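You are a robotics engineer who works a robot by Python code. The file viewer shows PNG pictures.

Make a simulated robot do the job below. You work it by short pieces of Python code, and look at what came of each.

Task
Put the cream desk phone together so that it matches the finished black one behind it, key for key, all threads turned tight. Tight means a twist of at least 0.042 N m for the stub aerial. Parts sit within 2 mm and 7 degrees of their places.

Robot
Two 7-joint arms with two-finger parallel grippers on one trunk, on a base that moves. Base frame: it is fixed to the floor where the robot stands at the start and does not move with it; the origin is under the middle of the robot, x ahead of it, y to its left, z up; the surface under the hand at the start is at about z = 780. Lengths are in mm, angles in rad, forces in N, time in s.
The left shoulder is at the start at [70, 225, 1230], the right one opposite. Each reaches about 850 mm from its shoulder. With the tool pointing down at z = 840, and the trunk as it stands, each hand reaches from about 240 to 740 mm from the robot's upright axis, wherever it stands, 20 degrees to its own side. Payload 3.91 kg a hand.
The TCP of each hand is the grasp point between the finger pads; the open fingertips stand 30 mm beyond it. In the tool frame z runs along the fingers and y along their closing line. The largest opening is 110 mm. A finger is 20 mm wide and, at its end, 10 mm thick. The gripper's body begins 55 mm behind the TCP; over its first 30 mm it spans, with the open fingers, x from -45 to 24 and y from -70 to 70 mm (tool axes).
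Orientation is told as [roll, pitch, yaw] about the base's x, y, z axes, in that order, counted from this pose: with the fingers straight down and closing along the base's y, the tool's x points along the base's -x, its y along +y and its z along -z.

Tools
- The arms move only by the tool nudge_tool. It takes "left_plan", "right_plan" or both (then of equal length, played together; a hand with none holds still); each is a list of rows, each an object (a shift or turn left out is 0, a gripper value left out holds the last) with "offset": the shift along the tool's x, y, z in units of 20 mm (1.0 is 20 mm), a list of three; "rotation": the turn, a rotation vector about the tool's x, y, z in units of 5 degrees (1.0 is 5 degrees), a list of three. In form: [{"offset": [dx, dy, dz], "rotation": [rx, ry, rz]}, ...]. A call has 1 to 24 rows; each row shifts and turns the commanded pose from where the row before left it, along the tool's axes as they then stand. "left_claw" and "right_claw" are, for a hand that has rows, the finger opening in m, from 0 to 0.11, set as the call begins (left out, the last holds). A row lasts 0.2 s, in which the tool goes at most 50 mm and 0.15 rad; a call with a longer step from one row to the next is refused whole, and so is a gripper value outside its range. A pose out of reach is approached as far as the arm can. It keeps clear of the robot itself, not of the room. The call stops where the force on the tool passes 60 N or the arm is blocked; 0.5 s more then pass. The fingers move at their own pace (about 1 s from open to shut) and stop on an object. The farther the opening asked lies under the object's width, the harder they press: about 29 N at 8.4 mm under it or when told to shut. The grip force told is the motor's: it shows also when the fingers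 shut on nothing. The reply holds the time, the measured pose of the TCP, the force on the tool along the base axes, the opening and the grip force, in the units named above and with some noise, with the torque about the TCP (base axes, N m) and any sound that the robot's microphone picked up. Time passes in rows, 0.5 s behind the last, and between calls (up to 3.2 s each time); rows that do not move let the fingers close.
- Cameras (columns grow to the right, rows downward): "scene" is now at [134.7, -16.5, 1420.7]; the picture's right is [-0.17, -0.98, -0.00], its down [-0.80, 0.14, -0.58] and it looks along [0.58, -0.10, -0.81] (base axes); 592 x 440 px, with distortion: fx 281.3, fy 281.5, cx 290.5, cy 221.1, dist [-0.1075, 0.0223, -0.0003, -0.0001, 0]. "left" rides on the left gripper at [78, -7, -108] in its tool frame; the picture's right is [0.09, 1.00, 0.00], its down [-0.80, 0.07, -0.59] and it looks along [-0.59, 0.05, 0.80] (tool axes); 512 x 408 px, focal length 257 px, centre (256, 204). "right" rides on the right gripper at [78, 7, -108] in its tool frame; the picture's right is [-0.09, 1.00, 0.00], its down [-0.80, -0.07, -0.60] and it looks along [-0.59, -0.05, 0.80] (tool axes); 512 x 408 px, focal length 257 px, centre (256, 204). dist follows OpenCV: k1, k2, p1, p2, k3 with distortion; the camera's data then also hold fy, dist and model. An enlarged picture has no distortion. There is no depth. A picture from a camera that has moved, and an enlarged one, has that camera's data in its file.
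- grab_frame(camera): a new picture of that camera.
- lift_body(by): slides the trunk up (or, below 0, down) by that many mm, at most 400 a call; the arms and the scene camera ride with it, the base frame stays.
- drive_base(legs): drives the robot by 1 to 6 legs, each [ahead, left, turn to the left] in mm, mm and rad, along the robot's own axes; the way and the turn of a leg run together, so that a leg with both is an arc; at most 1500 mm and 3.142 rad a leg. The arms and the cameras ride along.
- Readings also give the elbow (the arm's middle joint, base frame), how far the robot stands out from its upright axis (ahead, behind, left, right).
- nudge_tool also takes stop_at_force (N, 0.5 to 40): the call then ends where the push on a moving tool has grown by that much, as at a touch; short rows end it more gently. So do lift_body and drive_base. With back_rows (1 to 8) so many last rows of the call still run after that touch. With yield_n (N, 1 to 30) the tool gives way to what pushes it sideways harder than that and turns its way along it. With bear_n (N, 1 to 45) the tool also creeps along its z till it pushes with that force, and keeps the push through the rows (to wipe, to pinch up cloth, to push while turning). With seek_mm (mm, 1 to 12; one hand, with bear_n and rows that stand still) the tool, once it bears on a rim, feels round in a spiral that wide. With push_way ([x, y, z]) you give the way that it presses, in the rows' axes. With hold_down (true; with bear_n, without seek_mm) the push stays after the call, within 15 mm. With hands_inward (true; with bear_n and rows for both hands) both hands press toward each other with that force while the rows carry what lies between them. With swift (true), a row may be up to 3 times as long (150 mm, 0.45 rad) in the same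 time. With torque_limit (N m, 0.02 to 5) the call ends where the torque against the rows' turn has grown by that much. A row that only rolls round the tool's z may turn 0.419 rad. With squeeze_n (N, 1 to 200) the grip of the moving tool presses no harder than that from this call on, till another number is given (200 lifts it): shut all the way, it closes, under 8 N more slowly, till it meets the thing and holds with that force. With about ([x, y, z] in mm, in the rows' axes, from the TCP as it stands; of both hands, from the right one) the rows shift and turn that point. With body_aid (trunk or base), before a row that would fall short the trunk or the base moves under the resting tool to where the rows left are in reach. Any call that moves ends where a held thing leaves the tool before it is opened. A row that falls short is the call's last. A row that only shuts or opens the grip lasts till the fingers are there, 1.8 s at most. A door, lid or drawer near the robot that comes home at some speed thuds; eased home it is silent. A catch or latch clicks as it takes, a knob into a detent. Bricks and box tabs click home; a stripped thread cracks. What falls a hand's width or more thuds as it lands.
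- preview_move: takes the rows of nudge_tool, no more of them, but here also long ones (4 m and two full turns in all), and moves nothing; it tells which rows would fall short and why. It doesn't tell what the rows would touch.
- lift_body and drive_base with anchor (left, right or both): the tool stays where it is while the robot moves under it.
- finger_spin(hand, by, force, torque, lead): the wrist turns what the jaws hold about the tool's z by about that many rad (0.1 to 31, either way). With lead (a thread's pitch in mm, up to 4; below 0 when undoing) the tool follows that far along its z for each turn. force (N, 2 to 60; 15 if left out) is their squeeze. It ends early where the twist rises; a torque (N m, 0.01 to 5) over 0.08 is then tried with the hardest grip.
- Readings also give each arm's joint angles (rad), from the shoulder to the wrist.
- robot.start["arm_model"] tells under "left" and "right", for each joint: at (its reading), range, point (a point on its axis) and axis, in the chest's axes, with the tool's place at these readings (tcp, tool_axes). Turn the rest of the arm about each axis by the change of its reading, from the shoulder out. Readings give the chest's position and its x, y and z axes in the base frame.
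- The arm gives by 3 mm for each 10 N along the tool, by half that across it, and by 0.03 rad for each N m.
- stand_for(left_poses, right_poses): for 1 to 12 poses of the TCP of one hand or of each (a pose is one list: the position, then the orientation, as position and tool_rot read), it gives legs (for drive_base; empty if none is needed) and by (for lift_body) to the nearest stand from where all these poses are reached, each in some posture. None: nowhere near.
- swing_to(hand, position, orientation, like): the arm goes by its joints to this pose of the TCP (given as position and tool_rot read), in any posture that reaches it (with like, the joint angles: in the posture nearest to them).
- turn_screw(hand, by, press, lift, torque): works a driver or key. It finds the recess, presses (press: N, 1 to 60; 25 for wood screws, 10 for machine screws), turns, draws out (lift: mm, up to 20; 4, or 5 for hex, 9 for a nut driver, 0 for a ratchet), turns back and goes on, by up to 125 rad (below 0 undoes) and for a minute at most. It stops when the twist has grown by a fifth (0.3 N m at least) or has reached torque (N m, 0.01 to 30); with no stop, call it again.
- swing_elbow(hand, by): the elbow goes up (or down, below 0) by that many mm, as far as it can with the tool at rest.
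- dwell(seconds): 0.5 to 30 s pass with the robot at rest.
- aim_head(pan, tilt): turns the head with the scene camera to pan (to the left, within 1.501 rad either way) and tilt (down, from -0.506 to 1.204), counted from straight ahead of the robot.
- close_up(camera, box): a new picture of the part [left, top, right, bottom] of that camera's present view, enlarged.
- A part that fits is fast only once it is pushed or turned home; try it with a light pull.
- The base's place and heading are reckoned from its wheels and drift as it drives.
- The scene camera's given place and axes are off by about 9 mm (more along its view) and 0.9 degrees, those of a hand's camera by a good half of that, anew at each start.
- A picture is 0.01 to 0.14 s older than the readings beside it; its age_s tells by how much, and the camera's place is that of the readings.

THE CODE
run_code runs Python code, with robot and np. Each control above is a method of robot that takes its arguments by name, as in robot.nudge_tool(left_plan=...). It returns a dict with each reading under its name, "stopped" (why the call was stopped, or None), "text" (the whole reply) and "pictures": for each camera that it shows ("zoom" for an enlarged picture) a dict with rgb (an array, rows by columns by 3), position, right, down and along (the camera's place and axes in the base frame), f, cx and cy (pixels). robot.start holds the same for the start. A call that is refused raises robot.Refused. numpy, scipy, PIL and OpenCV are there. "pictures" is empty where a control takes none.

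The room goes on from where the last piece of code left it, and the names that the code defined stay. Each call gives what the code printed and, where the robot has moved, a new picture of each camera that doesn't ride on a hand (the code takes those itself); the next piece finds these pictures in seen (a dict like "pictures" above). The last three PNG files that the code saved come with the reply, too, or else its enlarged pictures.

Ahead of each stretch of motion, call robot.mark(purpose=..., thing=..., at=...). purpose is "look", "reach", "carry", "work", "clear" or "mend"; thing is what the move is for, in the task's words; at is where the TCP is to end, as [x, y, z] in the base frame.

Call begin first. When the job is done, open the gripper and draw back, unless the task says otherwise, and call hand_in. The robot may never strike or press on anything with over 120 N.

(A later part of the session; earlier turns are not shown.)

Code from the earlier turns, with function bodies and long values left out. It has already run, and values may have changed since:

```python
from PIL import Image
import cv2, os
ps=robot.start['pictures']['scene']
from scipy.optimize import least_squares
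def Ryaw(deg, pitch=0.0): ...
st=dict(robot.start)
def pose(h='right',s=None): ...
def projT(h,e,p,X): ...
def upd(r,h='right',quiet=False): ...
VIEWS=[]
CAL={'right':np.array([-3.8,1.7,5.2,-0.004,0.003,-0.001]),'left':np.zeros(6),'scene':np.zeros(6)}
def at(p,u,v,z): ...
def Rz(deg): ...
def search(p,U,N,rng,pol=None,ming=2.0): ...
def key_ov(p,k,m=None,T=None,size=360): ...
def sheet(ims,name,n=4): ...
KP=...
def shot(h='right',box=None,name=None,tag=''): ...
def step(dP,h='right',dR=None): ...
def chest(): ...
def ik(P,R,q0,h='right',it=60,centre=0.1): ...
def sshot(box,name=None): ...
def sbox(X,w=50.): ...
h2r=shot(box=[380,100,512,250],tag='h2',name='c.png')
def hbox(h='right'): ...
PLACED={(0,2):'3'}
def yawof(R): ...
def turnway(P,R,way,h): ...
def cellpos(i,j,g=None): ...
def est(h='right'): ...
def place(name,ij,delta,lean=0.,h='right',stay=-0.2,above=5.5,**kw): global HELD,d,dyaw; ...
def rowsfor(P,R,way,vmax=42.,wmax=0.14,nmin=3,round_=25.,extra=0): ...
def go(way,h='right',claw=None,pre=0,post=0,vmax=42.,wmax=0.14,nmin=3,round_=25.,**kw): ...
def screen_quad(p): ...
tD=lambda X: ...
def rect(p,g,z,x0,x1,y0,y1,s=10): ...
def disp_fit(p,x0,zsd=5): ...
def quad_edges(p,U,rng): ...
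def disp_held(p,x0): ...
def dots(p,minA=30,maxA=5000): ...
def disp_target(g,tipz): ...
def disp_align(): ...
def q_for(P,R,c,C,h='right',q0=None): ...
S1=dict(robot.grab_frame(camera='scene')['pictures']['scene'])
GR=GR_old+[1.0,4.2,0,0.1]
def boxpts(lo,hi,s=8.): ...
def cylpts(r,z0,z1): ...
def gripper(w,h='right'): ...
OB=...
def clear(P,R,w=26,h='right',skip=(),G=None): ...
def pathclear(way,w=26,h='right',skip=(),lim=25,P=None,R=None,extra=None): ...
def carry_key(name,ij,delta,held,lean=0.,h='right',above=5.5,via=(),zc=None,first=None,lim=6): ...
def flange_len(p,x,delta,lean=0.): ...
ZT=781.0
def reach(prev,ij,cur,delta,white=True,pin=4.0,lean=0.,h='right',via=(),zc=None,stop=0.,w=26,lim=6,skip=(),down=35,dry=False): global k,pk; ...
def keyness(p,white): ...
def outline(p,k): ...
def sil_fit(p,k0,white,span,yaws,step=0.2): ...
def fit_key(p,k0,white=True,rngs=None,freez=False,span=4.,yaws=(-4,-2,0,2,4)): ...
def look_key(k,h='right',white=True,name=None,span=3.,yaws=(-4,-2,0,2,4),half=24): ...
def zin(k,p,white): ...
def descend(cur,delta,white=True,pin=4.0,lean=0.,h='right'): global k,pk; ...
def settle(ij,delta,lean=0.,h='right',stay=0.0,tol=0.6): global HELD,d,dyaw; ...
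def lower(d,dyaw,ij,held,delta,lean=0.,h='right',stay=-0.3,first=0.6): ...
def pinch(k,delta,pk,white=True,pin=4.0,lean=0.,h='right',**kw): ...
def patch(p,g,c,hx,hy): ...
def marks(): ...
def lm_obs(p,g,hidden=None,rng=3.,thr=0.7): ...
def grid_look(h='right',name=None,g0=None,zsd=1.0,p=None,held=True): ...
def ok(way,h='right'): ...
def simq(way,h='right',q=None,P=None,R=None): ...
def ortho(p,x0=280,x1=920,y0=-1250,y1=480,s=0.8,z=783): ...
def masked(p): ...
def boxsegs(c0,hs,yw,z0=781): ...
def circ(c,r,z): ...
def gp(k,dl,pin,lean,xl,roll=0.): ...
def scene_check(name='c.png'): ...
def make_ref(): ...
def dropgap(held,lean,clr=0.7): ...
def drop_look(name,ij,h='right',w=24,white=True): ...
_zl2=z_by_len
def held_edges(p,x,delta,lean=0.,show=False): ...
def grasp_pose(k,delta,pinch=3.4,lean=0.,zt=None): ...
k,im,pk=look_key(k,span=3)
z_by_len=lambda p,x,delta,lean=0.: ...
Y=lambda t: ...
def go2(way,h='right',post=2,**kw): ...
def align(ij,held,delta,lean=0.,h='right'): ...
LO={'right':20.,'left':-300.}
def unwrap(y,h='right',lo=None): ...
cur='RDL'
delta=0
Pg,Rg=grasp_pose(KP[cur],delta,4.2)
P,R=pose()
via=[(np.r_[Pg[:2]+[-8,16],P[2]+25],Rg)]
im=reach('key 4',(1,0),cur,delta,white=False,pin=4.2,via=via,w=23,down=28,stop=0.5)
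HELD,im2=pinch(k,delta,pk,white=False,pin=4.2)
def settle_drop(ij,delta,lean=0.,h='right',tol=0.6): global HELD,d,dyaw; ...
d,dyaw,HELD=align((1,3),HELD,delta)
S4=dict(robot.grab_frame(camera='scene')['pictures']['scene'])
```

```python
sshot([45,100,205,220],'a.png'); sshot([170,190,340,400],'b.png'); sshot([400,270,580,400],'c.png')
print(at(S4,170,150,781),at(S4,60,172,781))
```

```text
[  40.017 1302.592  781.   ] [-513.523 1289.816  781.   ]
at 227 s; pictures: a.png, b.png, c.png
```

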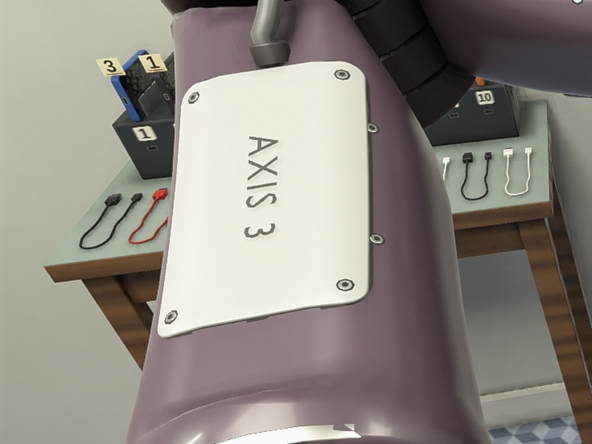

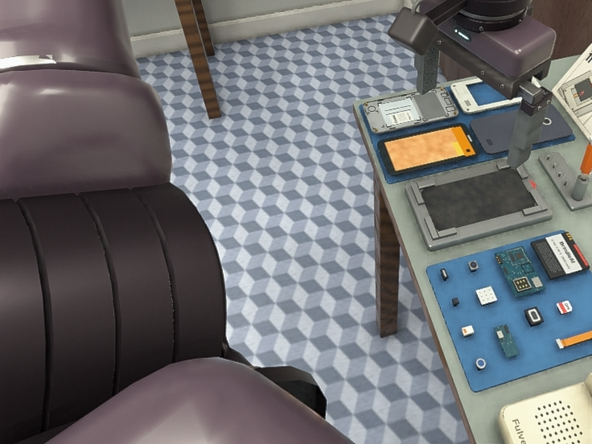

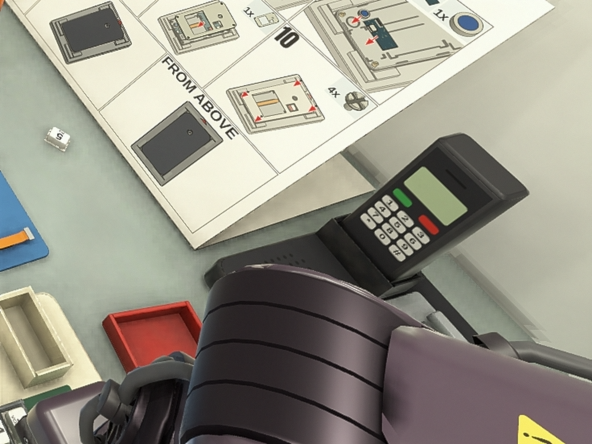

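```python
X=at(S4,419,314,ZT+5); p5s=sshot(sbox(X,36)); k=sil_fit(p5s,[X[0],X[1],ZT,-150],True,6,np.arange(-24,25,3),0.4); k,m,r_=fit_key(p5s,k,span=1); print(X,k,r_); KP['5']=k
k_b=fit_key(h2r,k+[-0.8,-4.4,0,0],span=6); print('from the right camera earlier',k_b[0]+[0.8,4.4,0,0])
sheet([key_ov(p5s,k,m),key_ov(h2r,k_b[0],k_b[1])],'c.png')
print(st['left_position'],st['left_tool_rot'],st['left_width'])
lf1=shot('left',box=[105,125,195,197],name='a.png',tag='L2'); lf2=shot('left',box=[315,140,405,212],name='b.png',tag='L2')
c,C=chest(); qL=np.array(st['left_joint angles'])
def qL_for(P,R):
    out=[]
    for q7 in(-2,0,2):
        q=qL.copy(); q[6]=q7; q,e,mg=ik(C.T@(np.array(P,float)-c),C.T@R,q,'left',it=60,centre=0.03)
        if e<1: out.append((round(mg,2),q.round(2).tolist()))
    return sorted(out)[-1:] 
OB['driver']=((632,183,780),(10,10,118),0); OB['dstand']=((628,205,780),(18,48,14),-3)
print('driver',at(S1,160,222,790),[at(S1,149,207,z).round(0) for z in(870,890,910)],[at(ps,187,192,z).round(0) for z in(870,890,910)],'poster foot',at(S1,244,221,781),at(S1,136,205,781),'poster top',[at(S1,249,108,z).round(0) for z in(1000,1030,1060)],[at(ps,266,84,z).round(0) for z in(1000,1030,1060)])
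for dl in(0,90,180,270):
    Pg,Rg=grasp_pose(k,dl,3.6); print(dl,round(yawof(Rg)),qL_for(Pg,Rg),'place',qL_for(cellpos(1,1)+[0,0,40],Ryaw(GR[3]+dl)))
```

```text
[645.571  70.494 786.   ] [ 646.688   70.737  781.    -149.256] 0.04238862498061627
from the right camera earlier [ 648.353   71.753  781.    -149.366]
[417.5, 142.2, 1072.3] [0.0, 0.001, 0.334] 109.9
driver [644.333 186.041 790.   ] [array([636., 180., 870.]), array([622., 164., 890.]), array([609., 148., 910.])] [array([657., 180., 870.]), array([637., 173., 890.]), array([618., 166., 910.])] poster foot [690.222 -47.16  781.   ] [697.436 295.53  781.   ] poster top [array([ 900.,  -37., 1000.]), array([ 855.,  -52., 1030.]), array([ 809.,  -68., 1060.])] [array([ 916.,  -72., 1000.]), array([ 860.,  -68., 1030.]), array([ 803.,  -63., 1060.])]
0 -149 [(np.float64(0.29), [1.45, 0.28, -1.95, 0.88, -1.18, 0.17, -0.71])] place [(np.float64(0.2), [1.51, 0.38, -1.91, 1.98, -1.26, -0.19, 2.73])]
90 -59 [(np.float64(0.29), [1.45, 0.27, -1.95, 0.87, -1.18, 0.17, 0.86])] place [(np.float64(0.31), [1.62, 0.34, -2.02, 2.0, -1.16, -0.13, -1.94])]
180 31 [(np.float64(0.25), [1.42, 0.28, -1.87, 0.84, -1.22, 0.11, 2.38])] place [(np.float64(0.31), [1.62, 0.34, -2.02, 1.99, -1.16, -0.13, -0.37])]
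270 121 [(np.float64(0.31), [1.47, 0.27, -2.0, 0.89, -1.15, 0.2, -2.26])] place [(np.float64(0.31), [1.62, 0.34, -2.02, 1.99, -1.16, -0.13, 1.2])]
at 227 s; pictures: c.png, a.png, b.png
```

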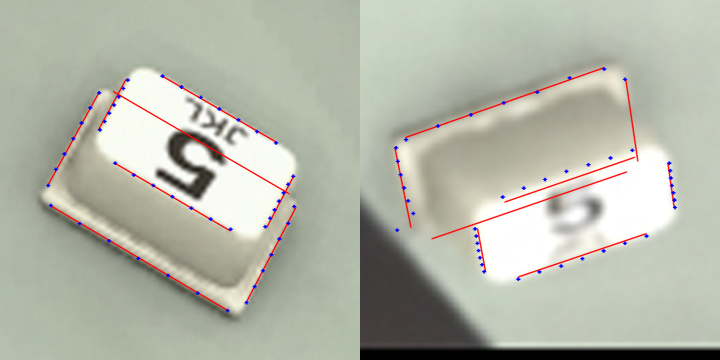

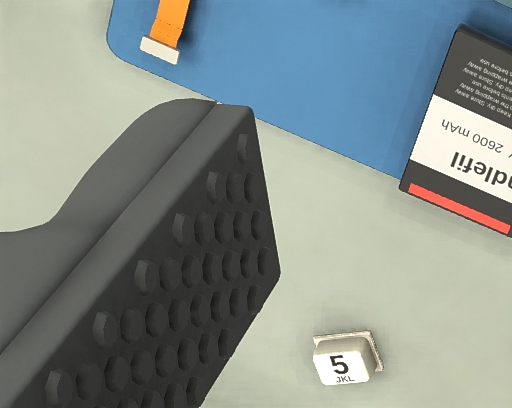

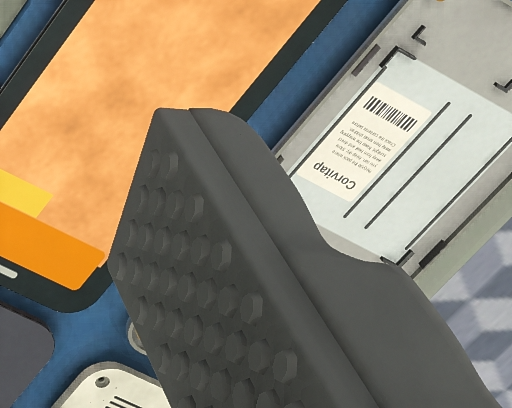

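```python
KP['5']=np.array([647.5,71.2,ZT,-149.3])
LF=[(lf1,109.9,-1,1,(253,105)),(lf1,109.9,-1,-1,(281,273)),(lf2,109.9,1,1,(156,108)),(lf2,109.9,1,-1,(106,263))]
def calL(extra=lambda e:[]):
    def f(e): return np.concatenate([(projT('left',e,p,(sx*9.71,s*(w/2+0.78),30))-uv)/(1.5 if sx>0 else 3) for p,w,s,sx,uv in LF]+[e[:3]/3.5,e[3:]/0.007]+list(extra(e)))
    s=least_squares(f,CAL['left']); CAL['left']=s.x; print('left mount',s.x[:3],s.x[3:]*1e3,s.fun[:2*len(LF)].round(1))
calL(); k,m,r_=fit_key(lf1,KP['5'],span=8); print(k,r_)
del OB['poster']
for i,z in enumerate(range(800,1060,20)): OB['poster%d'%i]=((700+(z-10-781)*0.45+62,170,z),(70,220,10),-3.5)
OB['driver']=((640,182,780),(12,12,112),0)
cur='5'; delta=180; lean=0.; k=KP['5']; Pg,Rg=grasp_pose(k,delta,3.8); LO['left']=-300.
PL,RL=pose('left'); P,R=pose()
wl=[(np.array([585,75,935.]),Rg),(Pg+[0,0,42],Rg)]
Rr=Ryaw(266); wr=turnway(P,R,[(P+[0,0,26],None),(np.array([600,-275,915.]),None),(np.array([725,-335,925.]),Rr)],'right')
pathclear(wl,26,'left'); pathclear(wl+[(Pg,Rg)],26,'left'); pathclear(wr,24,skip=('keys','phone')); simq(wr); simq(wl,'left'); print(ok(wl,'left'),ok(wr))
```

```text
left mount [-3.281  4.623  1.49 ] [-2.986  3.056  0.694] [ 0.1 -0.2  0.1  0.5 -0.1 -0.2 -0.   0.5]
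[ 649.076   72.964  781.    -149.01 ] 0.06459615325858876
   clearance {}
   clearance {'poster0': 14, 'poster1': 23, 'poster2': 22, 'poster3': 15, 'poster4': 23}
   clearance {}
   joint margins [1.07 0.46 0.4  0.51 0.3  1.74 0.54] end [ 1.86  0.63 -2.17  1.48 -1.17  0.27 -1.9 ]
   joint margins [0.45 0.67 0.2  0.47 0.02 1.59 0.31] end [ 1.65  0.27 -2.2   1.02 -1.07  0.37  2.6 ]
True True
at 227 s; pictures: scene
```

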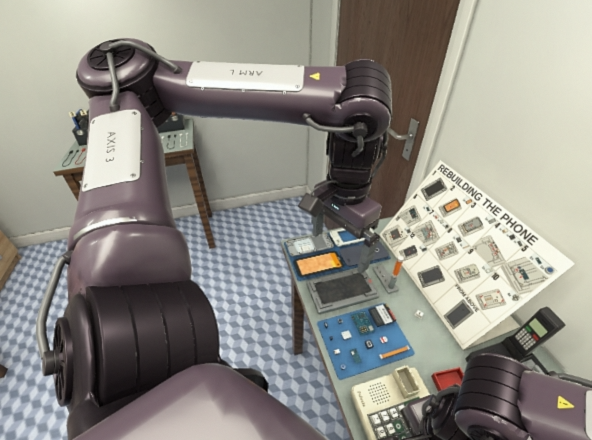

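```python
import inspect
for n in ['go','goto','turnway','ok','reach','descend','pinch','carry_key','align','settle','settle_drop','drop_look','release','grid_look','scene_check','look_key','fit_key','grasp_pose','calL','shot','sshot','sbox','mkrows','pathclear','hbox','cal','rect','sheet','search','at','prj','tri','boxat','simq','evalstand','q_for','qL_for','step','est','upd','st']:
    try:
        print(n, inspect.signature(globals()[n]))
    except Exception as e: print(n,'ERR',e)
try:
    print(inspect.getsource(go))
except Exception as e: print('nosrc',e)
print(wl); print(wr)
```

```text
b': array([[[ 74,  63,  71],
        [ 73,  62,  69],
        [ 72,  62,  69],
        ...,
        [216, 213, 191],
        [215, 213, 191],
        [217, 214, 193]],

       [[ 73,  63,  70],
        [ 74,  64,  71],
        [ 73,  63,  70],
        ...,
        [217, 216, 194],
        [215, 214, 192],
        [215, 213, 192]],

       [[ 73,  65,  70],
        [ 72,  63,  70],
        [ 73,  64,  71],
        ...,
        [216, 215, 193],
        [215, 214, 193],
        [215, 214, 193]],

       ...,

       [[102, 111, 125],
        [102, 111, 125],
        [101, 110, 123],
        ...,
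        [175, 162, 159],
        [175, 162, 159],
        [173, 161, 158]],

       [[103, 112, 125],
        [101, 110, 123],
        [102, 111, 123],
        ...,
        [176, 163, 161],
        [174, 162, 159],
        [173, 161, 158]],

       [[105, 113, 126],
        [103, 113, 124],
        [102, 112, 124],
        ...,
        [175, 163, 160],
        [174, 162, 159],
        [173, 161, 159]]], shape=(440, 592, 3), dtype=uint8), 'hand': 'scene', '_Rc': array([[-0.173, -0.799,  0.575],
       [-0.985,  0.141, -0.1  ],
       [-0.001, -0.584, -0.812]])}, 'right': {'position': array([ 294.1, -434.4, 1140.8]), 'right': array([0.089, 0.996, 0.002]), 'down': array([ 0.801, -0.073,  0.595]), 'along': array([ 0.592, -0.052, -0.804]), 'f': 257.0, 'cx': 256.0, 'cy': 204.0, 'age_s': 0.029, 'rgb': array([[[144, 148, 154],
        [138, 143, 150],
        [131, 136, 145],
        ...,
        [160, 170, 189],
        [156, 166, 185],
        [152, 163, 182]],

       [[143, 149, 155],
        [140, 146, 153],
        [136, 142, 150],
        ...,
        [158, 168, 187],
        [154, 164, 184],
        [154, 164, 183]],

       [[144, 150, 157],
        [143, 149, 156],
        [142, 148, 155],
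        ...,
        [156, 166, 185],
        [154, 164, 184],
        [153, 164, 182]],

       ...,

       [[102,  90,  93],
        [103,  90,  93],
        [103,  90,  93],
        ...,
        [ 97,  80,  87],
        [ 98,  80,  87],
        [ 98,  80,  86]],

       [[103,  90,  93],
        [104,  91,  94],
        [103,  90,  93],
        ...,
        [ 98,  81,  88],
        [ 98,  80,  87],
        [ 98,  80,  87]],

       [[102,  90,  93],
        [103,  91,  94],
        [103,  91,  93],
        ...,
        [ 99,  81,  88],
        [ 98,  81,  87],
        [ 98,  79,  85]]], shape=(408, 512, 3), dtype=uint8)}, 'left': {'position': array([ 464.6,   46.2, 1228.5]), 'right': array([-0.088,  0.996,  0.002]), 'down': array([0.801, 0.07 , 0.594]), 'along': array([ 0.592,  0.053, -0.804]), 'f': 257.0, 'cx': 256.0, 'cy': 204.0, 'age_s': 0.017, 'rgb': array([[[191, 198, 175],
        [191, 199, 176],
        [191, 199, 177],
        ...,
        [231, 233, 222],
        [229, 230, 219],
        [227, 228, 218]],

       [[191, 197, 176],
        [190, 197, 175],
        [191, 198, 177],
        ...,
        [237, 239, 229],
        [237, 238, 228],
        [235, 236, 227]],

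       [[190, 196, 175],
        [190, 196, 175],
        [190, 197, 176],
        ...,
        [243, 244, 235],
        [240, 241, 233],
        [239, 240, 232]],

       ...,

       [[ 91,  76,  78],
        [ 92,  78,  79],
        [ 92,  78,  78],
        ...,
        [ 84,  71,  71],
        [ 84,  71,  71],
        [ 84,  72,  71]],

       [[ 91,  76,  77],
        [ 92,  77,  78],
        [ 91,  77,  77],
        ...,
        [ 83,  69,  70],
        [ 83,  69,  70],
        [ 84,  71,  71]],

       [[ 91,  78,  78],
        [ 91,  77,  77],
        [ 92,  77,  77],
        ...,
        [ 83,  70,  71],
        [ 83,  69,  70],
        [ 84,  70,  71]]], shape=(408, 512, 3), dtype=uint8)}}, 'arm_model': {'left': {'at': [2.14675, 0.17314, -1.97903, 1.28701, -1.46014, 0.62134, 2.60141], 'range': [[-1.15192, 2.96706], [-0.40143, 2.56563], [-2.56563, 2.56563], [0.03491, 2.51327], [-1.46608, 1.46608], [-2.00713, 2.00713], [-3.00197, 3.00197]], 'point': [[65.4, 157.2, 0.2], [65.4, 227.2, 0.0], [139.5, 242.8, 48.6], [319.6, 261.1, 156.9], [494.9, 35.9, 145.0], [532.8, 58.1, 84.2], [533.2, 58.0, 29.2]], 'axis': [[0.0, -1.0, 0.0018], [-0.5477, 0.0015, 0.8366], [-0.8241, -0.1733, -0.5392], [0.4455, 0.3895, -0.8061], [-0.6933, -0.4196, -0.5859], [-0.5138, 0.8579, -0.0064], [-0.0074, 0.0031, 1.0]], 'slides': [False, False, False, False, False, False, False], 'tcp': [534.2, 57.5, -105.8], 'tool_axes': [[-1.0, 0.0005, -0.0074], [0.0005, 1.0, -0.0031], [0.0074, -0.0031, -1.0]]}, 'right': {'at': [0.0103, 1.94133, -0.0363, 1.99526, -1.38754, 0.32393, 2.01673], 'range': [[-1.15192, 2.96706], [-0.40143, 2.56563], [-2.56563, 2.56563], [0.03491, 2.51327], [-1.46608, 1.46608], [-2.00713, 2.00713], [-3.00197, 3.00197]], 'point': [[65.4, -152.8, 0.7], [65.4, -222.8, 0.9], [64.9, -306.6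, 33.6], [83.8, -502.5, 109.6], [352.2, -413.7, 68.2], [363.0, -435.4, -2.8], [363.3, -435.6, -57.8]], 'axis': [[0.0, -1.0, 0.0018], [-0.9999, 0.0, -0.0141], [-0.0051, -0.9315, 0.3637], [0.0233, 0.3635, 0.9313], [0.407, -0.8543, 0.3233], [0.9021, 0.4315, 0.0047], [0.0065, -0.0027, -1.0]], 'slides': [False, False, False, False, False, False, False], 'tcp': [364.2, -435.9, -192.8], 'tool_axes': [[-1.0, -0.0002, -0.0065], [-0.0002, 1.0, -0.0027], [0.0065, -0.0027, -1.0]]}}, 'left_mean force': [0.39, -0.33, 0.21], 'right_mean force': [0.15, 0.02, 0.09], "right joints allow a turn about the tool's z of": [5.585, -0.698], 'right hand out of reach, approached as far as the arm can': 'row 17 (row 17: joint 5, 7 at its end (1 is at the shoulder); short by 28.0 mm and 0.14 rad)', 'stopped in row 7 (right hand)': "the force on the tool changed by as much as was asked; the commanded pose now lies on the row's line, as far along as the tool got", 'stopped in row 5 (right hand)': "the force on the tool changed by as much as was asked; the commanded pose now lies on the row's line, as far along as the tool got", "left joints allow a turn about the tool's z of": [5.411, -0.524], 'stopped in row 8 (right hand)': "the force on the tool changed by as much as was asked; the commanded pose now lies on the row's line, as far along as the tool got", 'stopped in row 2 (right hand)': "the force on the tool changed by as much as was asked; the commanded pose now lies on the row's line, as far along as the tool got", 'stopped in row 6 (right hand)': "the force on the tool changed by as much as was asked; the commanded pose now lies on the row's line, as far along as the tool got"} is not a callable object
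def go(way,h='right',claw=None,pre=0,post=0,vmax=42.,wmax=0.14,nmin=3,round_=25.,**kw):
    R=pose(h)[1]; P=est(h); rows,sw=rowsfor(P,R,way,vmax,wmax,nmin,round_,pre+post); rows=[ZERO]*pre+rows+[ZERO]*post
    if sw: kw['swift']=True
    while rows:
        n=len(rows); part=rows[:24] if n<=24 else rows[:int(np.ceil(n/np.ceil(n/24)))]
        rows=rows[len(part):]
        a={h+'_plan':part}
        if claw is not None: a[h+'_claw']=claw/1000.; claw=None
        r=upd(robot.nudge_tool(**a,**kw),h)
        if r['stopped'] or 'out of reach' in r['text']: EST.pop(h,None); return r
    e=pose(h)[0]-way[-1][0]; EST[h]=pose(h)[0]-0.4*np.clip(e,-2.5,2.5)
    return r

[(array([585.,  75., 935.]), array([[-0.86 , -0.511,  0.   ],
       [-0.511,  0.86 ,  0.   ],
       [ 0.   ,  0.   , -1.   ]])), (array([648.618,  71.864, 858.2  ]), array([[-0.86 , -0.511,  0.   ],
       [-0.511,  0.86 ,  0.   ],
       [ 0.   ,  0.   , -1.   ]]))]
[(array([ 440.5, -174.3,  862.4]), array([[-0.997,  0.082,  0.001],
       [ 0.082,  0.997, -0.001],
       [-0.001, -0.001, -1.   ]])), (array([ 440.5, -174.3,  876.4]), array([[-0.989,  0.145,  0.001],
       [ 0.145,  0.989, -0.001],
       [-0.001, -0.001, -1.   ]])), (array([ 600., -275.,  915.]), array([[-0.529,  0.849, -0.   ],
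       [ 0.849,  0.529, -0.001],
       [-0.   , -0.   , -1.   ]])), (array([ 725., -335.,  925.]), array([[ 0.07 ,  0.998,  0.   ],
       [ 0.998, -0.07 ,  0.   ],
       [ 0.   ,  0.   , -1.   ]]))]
at 227 s; pictures: none, as the robot has not moved
```

```python
p=shot('scene'); Image.fromarray(cv2.resize(np.asarray(p['rgb']),None,fx=2,fy=2,interpolation=cv2.INTER_CUBIC)).save('a.png')
p=shot('left'); Image.fromarray(cv2.resize(np.asarray(p['rgb']),None,fx=2,fy=2,interpolation=cv2.INTER_CUBIC)).save('b.png')
p=shot('right'); Image.fromarray(cv2.resize(np.asarray(p['rgb']),None,fx=2,fy=2,interpolation=cv2.INTER_CUBIC)).save('c.png')
print(KP); print(PLACED); print({n:(v[0].round(),v[1],v[2]) for n,v in OB.items()})
```

```text
{'3': array([ 469.246, -344.367,  781.   ,   21.126]), '9': array([ 382.216, -285.827,  781.   ,   79.781]), '1': array([ 423.99 , -248.122,  781.   ,  -83.31 ]), '*': array([ 433.448, -405.938,  781.   , -176.217]), 'MUTE': array([ 377.64 , -421.765,  781.   ,   85.231]), 'RDL': array([ 506.47 , -256.745,  781.   ,   -7.601]), '2': array([ 626.635, -458.882,  781.   ,  178.768]), 'CALL': array([ 812.69 , -437.778,  781.   , -127.307]), '8': array([ 814.196, -512.137,  781.   , -127.208]), '#': array([ 786.463, -655.783,  781.   ,   86.732]), '7': array([ 739.286, -609.156,  781.   ,   48.856]), 'END': array([ 814.833, -713.453,  781.   ,  150.681]), '4': array([ 780.573, -771.956,  781.   ,  -45.559]), '0': array([ 625.479, -700.242,  781.   ,  133.921]), '5': array([ 647.5,   71.2,  781. , -149.3])}
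{(0, 2): '3', (0, 0): 'key 1', (2, 3): 'key MUTE', (3, 0): 'key *', (2, 2): 'key 9', (0, 1): 'key 2', (2, 0): 'key 7', (2, 1): 'key 8', (0, 3): 'key CALL', (3, 3): 'key END', (3, 1): 'key 0', (3, 2): 'key #', (1, 0): 'key 4', (1, 3): 'key RDL'}
Traceback (most recent call last):
  File "code134", line 4, in <module>
    print(KP); print(PLACED); print({n:(v[0].round(),v[1],v[2]) for n,v in OB.items()})
                                        ^^^^^^^^^^
AttributeError: 'tuple' object has no attribute 'round'. Did you mean: 'count'?
at 227 s; pictures: a.png, b.png, c.png
```

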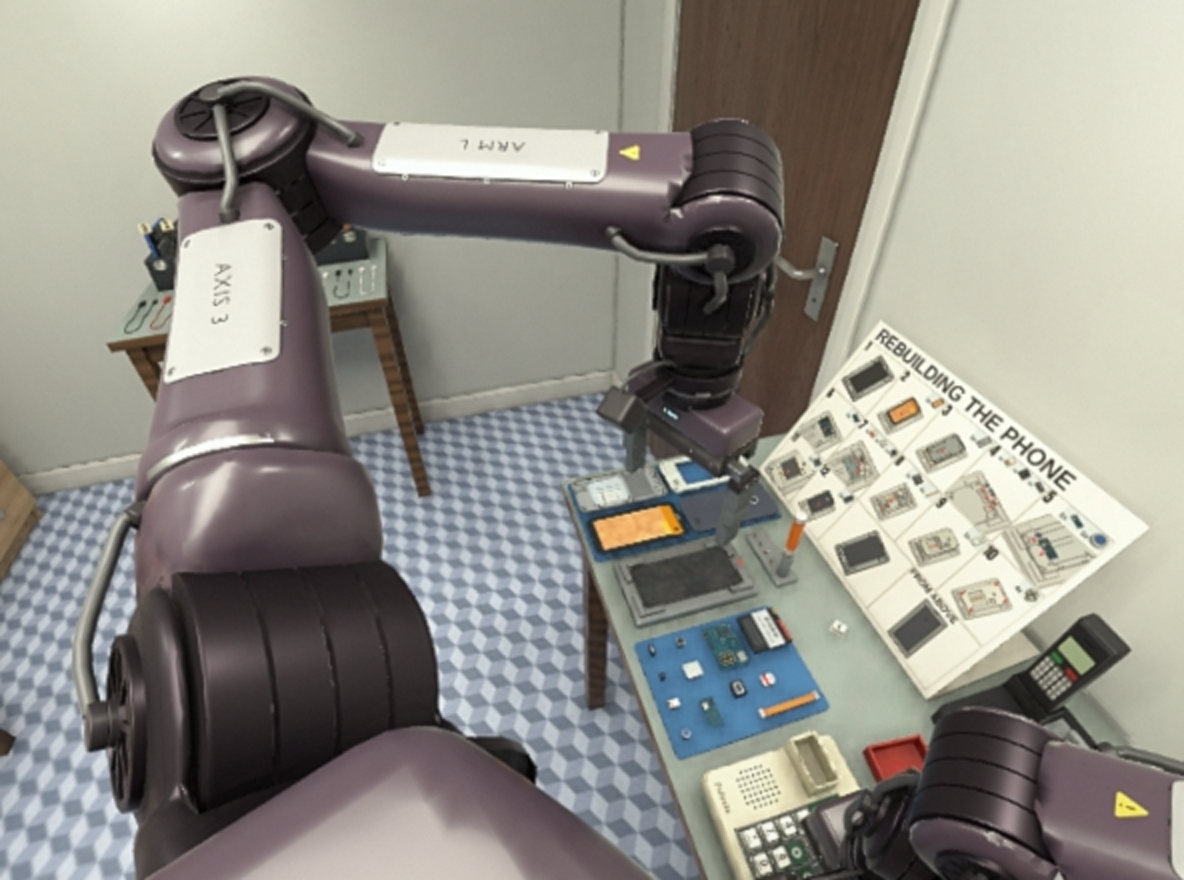

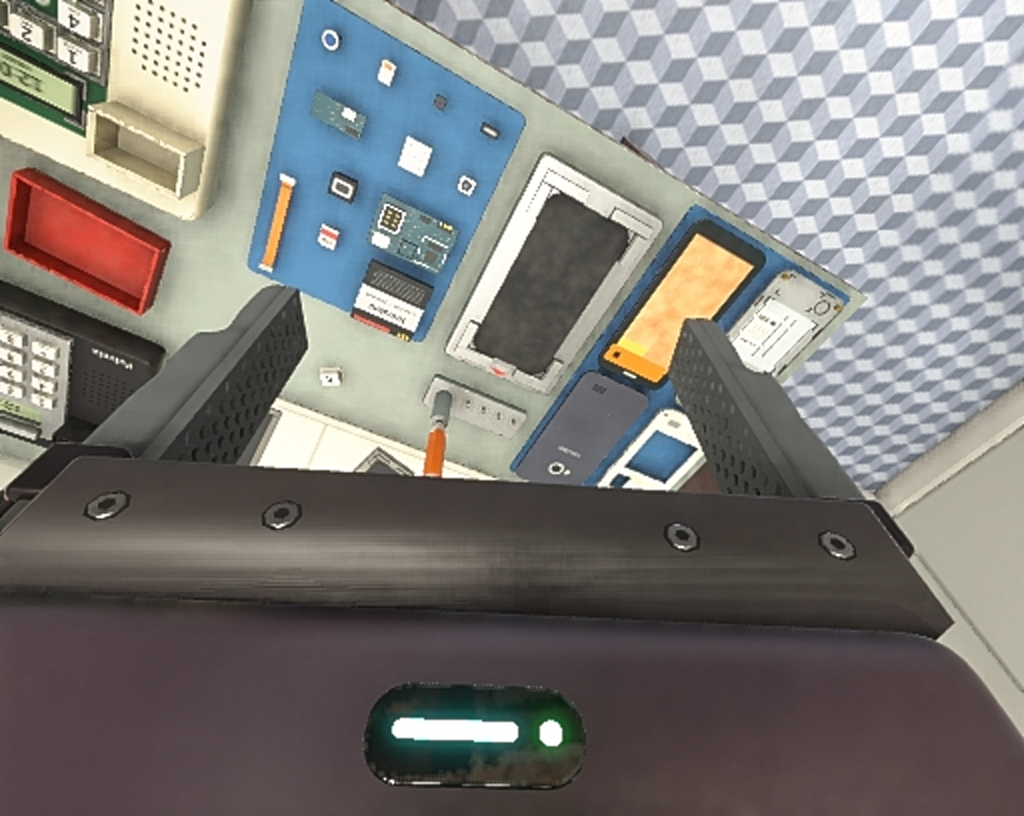

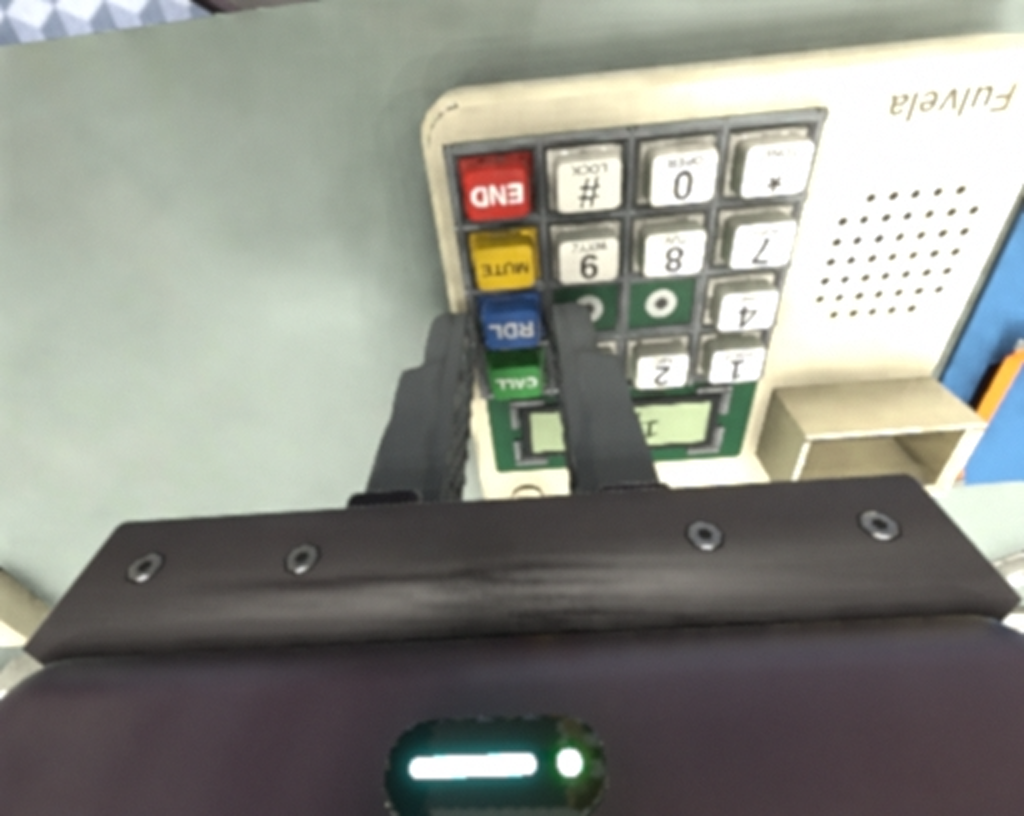

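```python
print(OB)
print(len(VIEWS))
from collections import Counter
for i,p in enumerate(VIEWS):
    if p['hand']=='scene' or p['f']<400: print(i,p['hand'],p.get('tag'),p.get('t'),round(p['f']),np.round(p['position']),np.round(p['along'],2))
p=robot.start['pictures']['scene']; Image.fromarray(cv2.resize(np.asarray(p['rgb']),None,fx=2.5,fy=2.5,interpolation=cv2.INTER_CUBIC)).save('a.png')
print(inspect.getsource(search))
```

```text
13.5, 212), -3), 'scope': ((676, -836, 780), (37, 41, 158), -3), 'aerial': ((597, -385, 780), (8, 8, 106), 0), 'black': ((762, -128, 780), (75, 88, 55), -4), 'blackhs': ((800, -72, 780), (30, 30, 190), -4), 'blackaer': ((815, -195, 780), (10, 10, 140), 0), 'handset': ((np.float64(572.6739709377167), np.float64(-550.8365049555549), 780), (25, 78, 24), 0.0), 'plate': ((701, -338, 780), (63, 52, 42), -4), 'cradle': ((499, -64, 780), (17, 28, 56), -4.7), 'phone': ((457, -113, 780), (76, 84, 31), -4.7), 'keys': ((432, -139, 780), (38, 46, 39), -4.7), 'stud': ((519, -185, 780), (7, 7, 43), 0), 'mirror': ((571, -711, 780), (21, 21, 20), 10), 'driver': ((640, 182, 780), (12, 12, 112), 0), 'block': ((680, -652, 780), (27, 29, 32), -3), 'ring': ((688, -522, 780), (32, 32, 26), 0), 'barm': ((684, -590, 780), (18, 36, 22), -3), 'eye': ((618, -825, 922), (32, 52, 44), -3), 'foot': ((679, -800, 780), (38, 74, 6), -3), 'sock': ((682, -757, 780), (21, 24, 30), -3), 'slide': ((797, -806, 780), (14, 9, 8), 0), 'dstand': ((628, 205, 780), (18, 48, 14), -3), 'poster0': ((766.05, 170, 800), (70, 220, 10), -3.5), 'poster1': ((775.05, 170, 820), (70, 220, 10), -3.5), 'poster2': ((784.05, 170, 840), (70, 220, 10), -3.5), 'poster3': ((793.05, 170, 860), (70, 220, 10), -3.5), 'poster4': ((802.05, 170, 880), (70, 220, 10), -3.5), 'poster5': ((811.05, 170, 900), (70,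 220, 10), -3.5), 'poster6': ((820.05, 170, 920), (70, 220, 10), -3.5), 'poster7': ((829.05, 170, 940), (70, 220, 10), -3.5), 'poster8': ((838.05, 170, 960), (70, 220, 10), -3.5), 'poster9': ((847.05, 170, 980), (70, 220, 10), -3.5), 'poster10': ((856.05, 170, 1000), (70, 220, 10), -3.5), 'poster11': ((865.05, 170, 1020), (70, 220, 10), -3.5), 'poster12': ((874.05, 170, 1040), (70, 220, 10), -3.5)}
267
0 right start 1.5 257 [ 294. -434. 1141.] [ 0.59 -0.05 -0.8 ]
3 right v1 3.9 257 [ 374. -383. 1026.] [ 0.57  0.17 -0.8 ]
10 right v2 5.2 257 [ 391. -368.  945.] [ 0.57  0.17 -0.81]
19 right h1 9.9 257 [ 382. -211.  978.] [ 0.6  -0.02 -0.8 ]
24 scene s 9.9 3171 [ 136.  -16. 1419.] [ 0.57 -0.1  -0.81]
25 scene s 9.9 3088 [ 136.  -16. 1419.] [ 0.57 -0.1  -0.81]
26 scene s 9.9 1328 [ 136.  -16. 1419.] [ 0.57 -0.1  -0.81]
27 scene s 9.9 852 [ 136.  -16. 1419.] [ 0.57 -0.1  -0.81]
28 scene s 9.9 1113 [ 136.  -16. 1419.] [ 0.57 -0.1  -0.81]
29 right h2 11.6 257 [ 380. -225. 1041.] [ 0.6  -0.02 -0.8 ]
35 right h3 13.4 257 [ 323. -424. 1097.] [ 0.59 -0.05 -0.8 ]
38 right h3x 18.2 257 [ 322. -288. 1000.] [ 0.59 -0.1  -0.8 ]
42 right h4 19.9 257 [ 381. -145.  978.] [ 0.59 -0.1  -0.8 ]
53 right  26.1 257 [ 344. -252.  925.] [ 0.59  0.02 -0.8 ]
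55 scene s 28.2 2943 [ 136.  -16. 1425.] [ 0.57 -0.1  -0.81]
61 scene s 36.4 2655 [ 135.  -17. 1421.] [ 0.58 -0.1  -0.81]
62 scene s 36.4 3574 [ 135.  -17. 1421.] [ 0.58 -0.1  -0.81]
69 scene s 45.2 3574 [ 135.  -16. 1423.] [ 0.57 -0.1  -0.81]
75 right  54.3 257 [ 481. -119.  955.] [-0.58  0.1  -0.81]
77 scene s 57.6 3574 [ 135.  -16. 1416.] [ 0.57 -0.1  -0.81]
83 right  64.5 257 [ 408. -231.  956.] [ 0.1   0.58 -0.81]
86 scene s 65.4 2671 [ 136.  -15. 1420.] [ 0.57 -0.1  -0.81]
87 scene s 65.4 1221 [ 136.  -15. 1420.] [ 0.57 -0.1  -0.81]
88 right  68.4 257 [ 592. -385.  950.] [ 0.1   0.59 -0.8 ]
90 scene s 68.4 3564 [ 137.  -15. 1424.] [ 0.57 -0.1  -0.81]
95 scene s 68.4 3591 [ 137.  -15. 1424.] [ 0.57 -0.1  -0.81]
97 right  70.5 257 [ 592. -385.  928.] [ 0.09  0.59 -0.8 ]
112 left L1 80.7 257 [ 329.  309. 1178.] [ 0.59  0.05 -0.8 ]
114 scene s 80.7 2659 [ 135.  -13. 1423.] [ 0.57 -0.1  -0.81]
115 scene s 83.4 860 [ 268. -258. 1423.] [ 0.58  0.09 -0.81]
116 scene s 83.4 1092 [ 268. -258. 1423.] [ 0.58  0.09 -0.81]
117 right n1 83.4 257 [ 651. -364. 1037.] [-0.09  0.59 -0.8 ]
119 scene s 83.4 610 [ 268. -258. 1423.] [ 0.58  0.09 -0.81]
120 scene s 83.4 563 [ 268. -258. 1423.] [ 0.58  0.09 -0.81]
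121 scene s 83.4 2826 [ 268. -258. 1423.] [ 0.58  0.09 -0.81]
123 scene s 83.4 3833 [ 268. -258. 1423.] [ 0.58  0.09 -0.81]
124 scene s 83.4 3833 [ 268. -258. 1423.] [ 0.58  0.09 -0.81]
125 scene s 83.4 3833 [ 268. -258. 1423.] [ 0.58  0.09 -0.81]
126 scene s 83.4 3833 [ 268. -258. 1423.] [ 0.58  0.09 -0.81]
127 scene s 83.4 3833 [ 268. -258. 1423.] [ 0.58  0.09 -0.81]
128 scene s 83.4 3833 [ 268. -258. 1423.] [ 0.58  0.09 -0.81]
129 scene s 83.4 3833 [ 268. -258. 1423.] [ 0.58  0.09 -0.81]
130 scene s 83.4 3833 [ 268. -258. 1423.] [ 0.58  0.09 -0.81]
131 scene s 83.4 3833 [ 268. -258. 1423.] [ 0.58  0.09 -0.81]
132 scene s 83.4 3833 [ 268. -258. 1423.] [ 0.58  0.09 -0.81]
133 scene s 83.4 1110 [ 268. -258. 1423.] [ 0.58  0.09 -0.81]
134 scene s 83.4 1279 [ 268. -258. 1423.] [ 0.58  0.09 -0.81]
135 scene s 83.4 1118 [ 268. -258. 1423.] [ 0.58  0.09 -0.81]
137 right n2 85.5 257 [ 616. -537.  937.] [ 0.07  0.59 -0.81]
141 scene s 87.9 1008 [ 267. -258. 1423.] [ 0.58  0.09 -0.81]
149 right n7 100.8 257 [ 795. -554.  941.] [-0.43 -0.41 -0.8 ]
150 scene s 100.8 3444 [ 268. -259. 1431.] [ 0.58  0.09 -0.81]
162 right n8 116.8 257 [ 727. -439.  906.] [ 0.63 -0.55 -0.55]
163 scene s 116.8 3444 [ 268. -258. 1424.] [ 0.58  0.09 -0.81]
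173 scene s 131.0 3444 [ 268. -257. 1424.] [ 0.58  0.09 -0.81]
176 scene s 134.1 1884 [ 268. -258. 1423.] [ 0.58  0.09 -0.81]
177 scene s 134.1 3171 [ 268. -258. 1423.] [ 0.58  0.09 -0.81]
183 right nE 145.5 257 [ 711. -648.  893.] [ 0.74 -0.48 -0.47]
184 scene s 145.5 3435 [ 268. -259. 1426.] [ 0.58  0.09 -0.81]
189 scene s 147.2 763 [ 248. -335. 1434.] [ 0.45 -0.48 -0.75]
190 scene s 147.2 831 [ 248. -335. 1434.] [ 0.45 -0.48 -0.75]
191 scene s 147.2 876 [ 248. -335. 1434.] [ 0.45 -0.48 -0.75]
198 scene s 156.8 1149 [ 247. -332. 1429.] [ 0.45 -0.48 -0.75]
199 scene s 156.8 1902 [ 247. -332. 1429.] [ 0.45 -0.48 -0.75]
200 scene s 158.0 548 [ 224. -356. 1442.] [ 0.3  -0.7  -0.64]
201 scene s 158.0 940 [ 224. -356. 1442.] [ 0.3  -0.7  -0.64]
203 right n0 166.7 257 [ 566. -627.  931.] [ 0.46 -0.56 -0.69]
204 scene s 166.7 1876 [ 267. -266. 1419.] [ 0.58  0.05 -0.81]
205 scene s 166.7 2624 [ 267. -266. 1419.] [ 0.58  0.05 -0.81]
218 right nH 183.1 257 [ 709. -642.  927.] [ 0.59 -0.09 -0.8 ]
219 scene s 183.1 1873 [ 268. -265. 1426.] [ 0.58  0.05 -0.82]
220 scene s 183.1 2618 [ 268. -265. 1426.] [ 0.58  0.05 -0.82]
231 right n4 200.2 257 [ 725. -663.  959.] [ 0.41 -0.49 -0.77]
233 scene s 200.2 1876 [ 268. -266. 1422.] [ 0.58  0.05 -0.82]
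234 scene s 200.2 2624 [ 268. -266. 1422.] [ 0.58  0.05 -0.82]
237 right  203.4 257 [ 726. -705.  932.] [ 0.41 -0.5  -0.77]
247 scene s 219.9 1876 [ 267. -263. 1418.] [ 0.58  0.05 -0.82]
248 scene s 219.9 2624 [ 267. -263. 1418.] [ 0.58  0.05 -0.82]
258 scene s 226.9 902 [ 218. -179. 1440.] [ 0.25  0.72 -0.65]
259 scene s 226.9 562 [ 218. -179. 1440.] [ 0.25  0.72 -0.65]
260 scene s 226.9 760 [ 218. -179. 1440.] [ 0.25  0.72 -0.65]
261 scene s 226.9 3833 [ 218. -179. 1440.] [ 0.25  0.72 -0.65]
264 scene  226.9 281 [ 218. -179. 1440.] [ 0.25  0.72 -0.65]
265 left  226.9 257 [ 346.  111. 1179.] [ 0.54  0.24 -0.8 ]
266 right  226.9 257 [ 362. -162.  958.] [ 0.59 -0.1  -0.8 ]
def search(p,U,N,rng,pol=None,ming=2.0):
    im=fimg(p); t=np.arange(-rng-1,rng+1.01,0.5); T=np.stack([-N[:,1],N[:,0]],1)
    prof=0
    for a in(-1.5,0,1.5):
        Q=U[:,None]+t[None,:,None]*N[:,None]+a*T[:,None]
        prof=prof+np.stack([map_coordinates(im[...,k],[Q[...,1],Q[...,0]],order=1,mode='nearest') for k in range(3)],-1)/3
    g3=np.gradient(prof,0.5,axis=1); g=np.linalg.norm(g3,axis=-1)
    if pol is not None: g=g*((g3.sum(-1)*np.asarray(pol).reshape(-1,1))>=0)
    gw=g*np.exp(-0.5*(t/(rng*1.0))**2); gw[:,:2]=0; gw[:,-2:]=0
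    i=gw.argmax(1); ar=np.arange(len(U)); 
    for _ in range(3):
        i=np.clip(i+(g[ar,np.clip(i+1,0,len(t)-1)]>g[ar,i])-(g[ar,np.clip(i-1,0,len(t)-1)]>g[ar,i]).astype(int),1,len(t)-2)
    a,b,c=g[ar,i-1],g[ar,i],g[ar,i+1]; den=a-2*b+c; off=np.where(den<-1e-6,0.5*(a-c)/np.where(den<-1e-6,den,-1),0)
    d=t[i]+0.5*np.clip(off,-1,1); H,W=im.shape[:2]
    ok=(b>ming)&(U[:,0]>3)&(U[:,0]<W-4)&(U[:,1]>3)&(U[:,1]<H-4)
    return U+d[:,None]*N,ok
at 227 s; pictures: a.png
```

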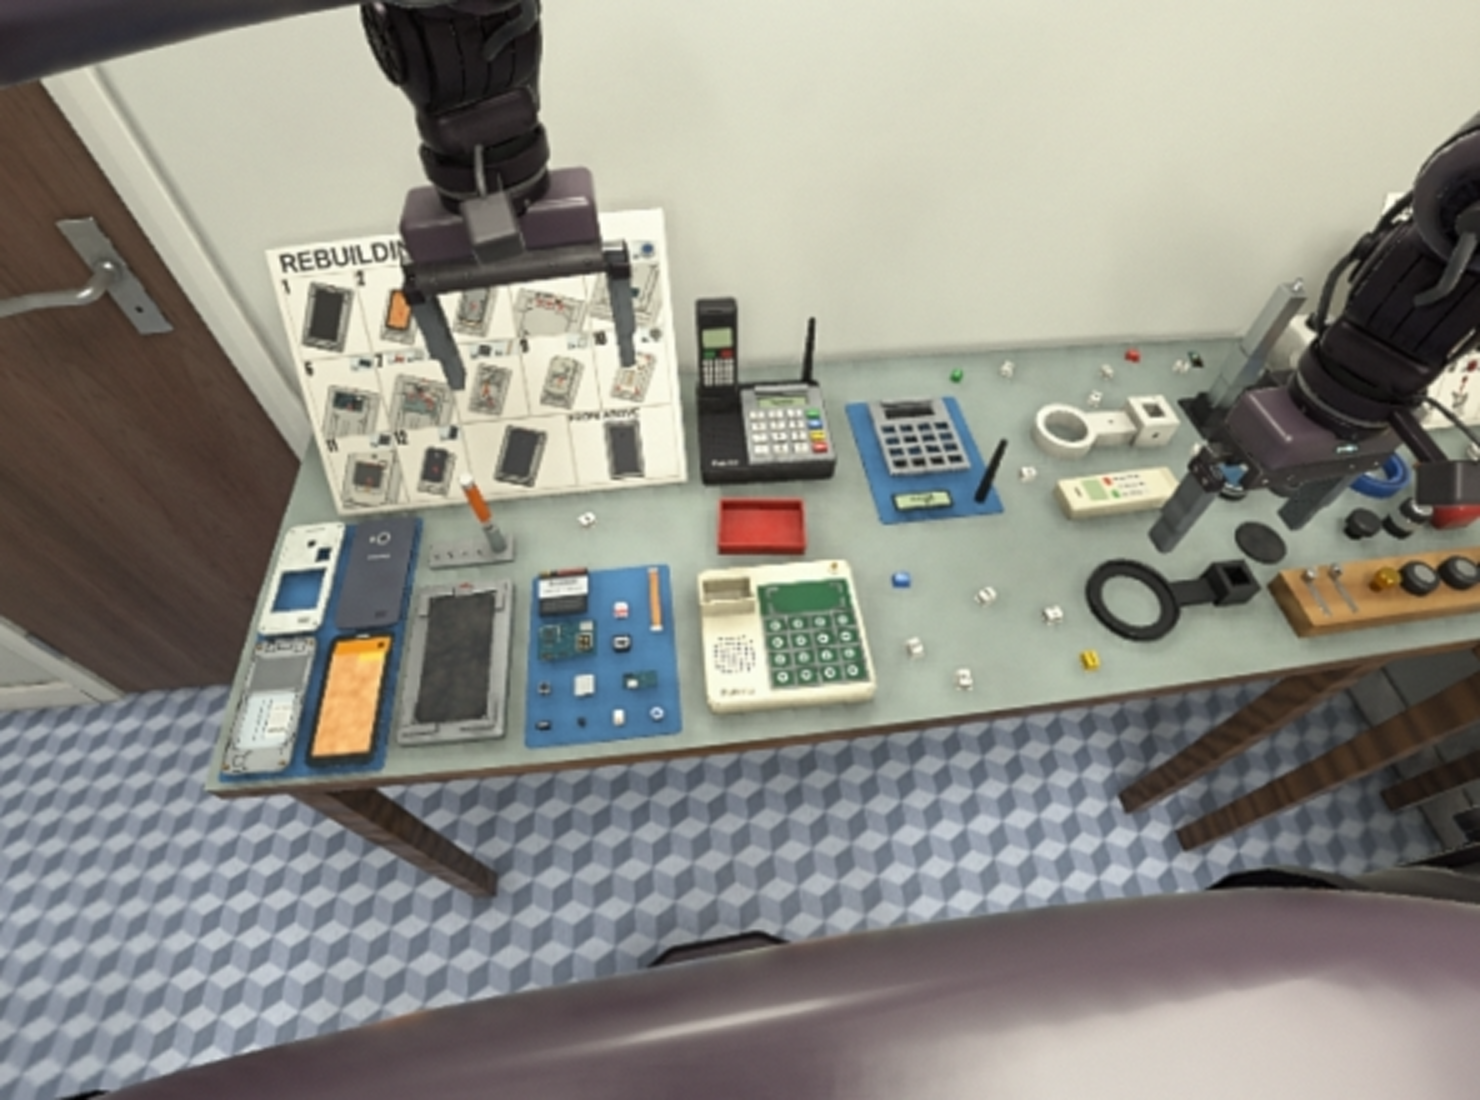

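```python
def up(p,W=760):
    a=np.asarray(p['rgb']).astype(np.uint8); return cv2.resize(a,(W,int(W*a.shape[0]/a.shape[1])),interpolation=cv2.INTER_CUBIC)
def grid2(ids,name,W=760,cols=2):
    ims=[up(VIEWS[i] if isinstance(i,int) else i,W) for i in ids]; H=max(a.shape[0] for a in ims); rows=(len(ims)+cols-1)//cols
    o=np.zeros((H*rows,W*cols,3),np.uint8)
    for n,a in enumerate(ims): o[(n//cols)*H:(n//cols)*H+a.shape[0],(n%cols)*W:(n%cols)*W+W]=a
    Image.fromarray(o).save(name)
grid2([189,190,191,198],'a.png'); grid2([199,200,201,119],'b.png'); grid2([120,133,134,135],'c.png')
```

```text
at 227 s; pictures: a.png, b.png, c.png
```

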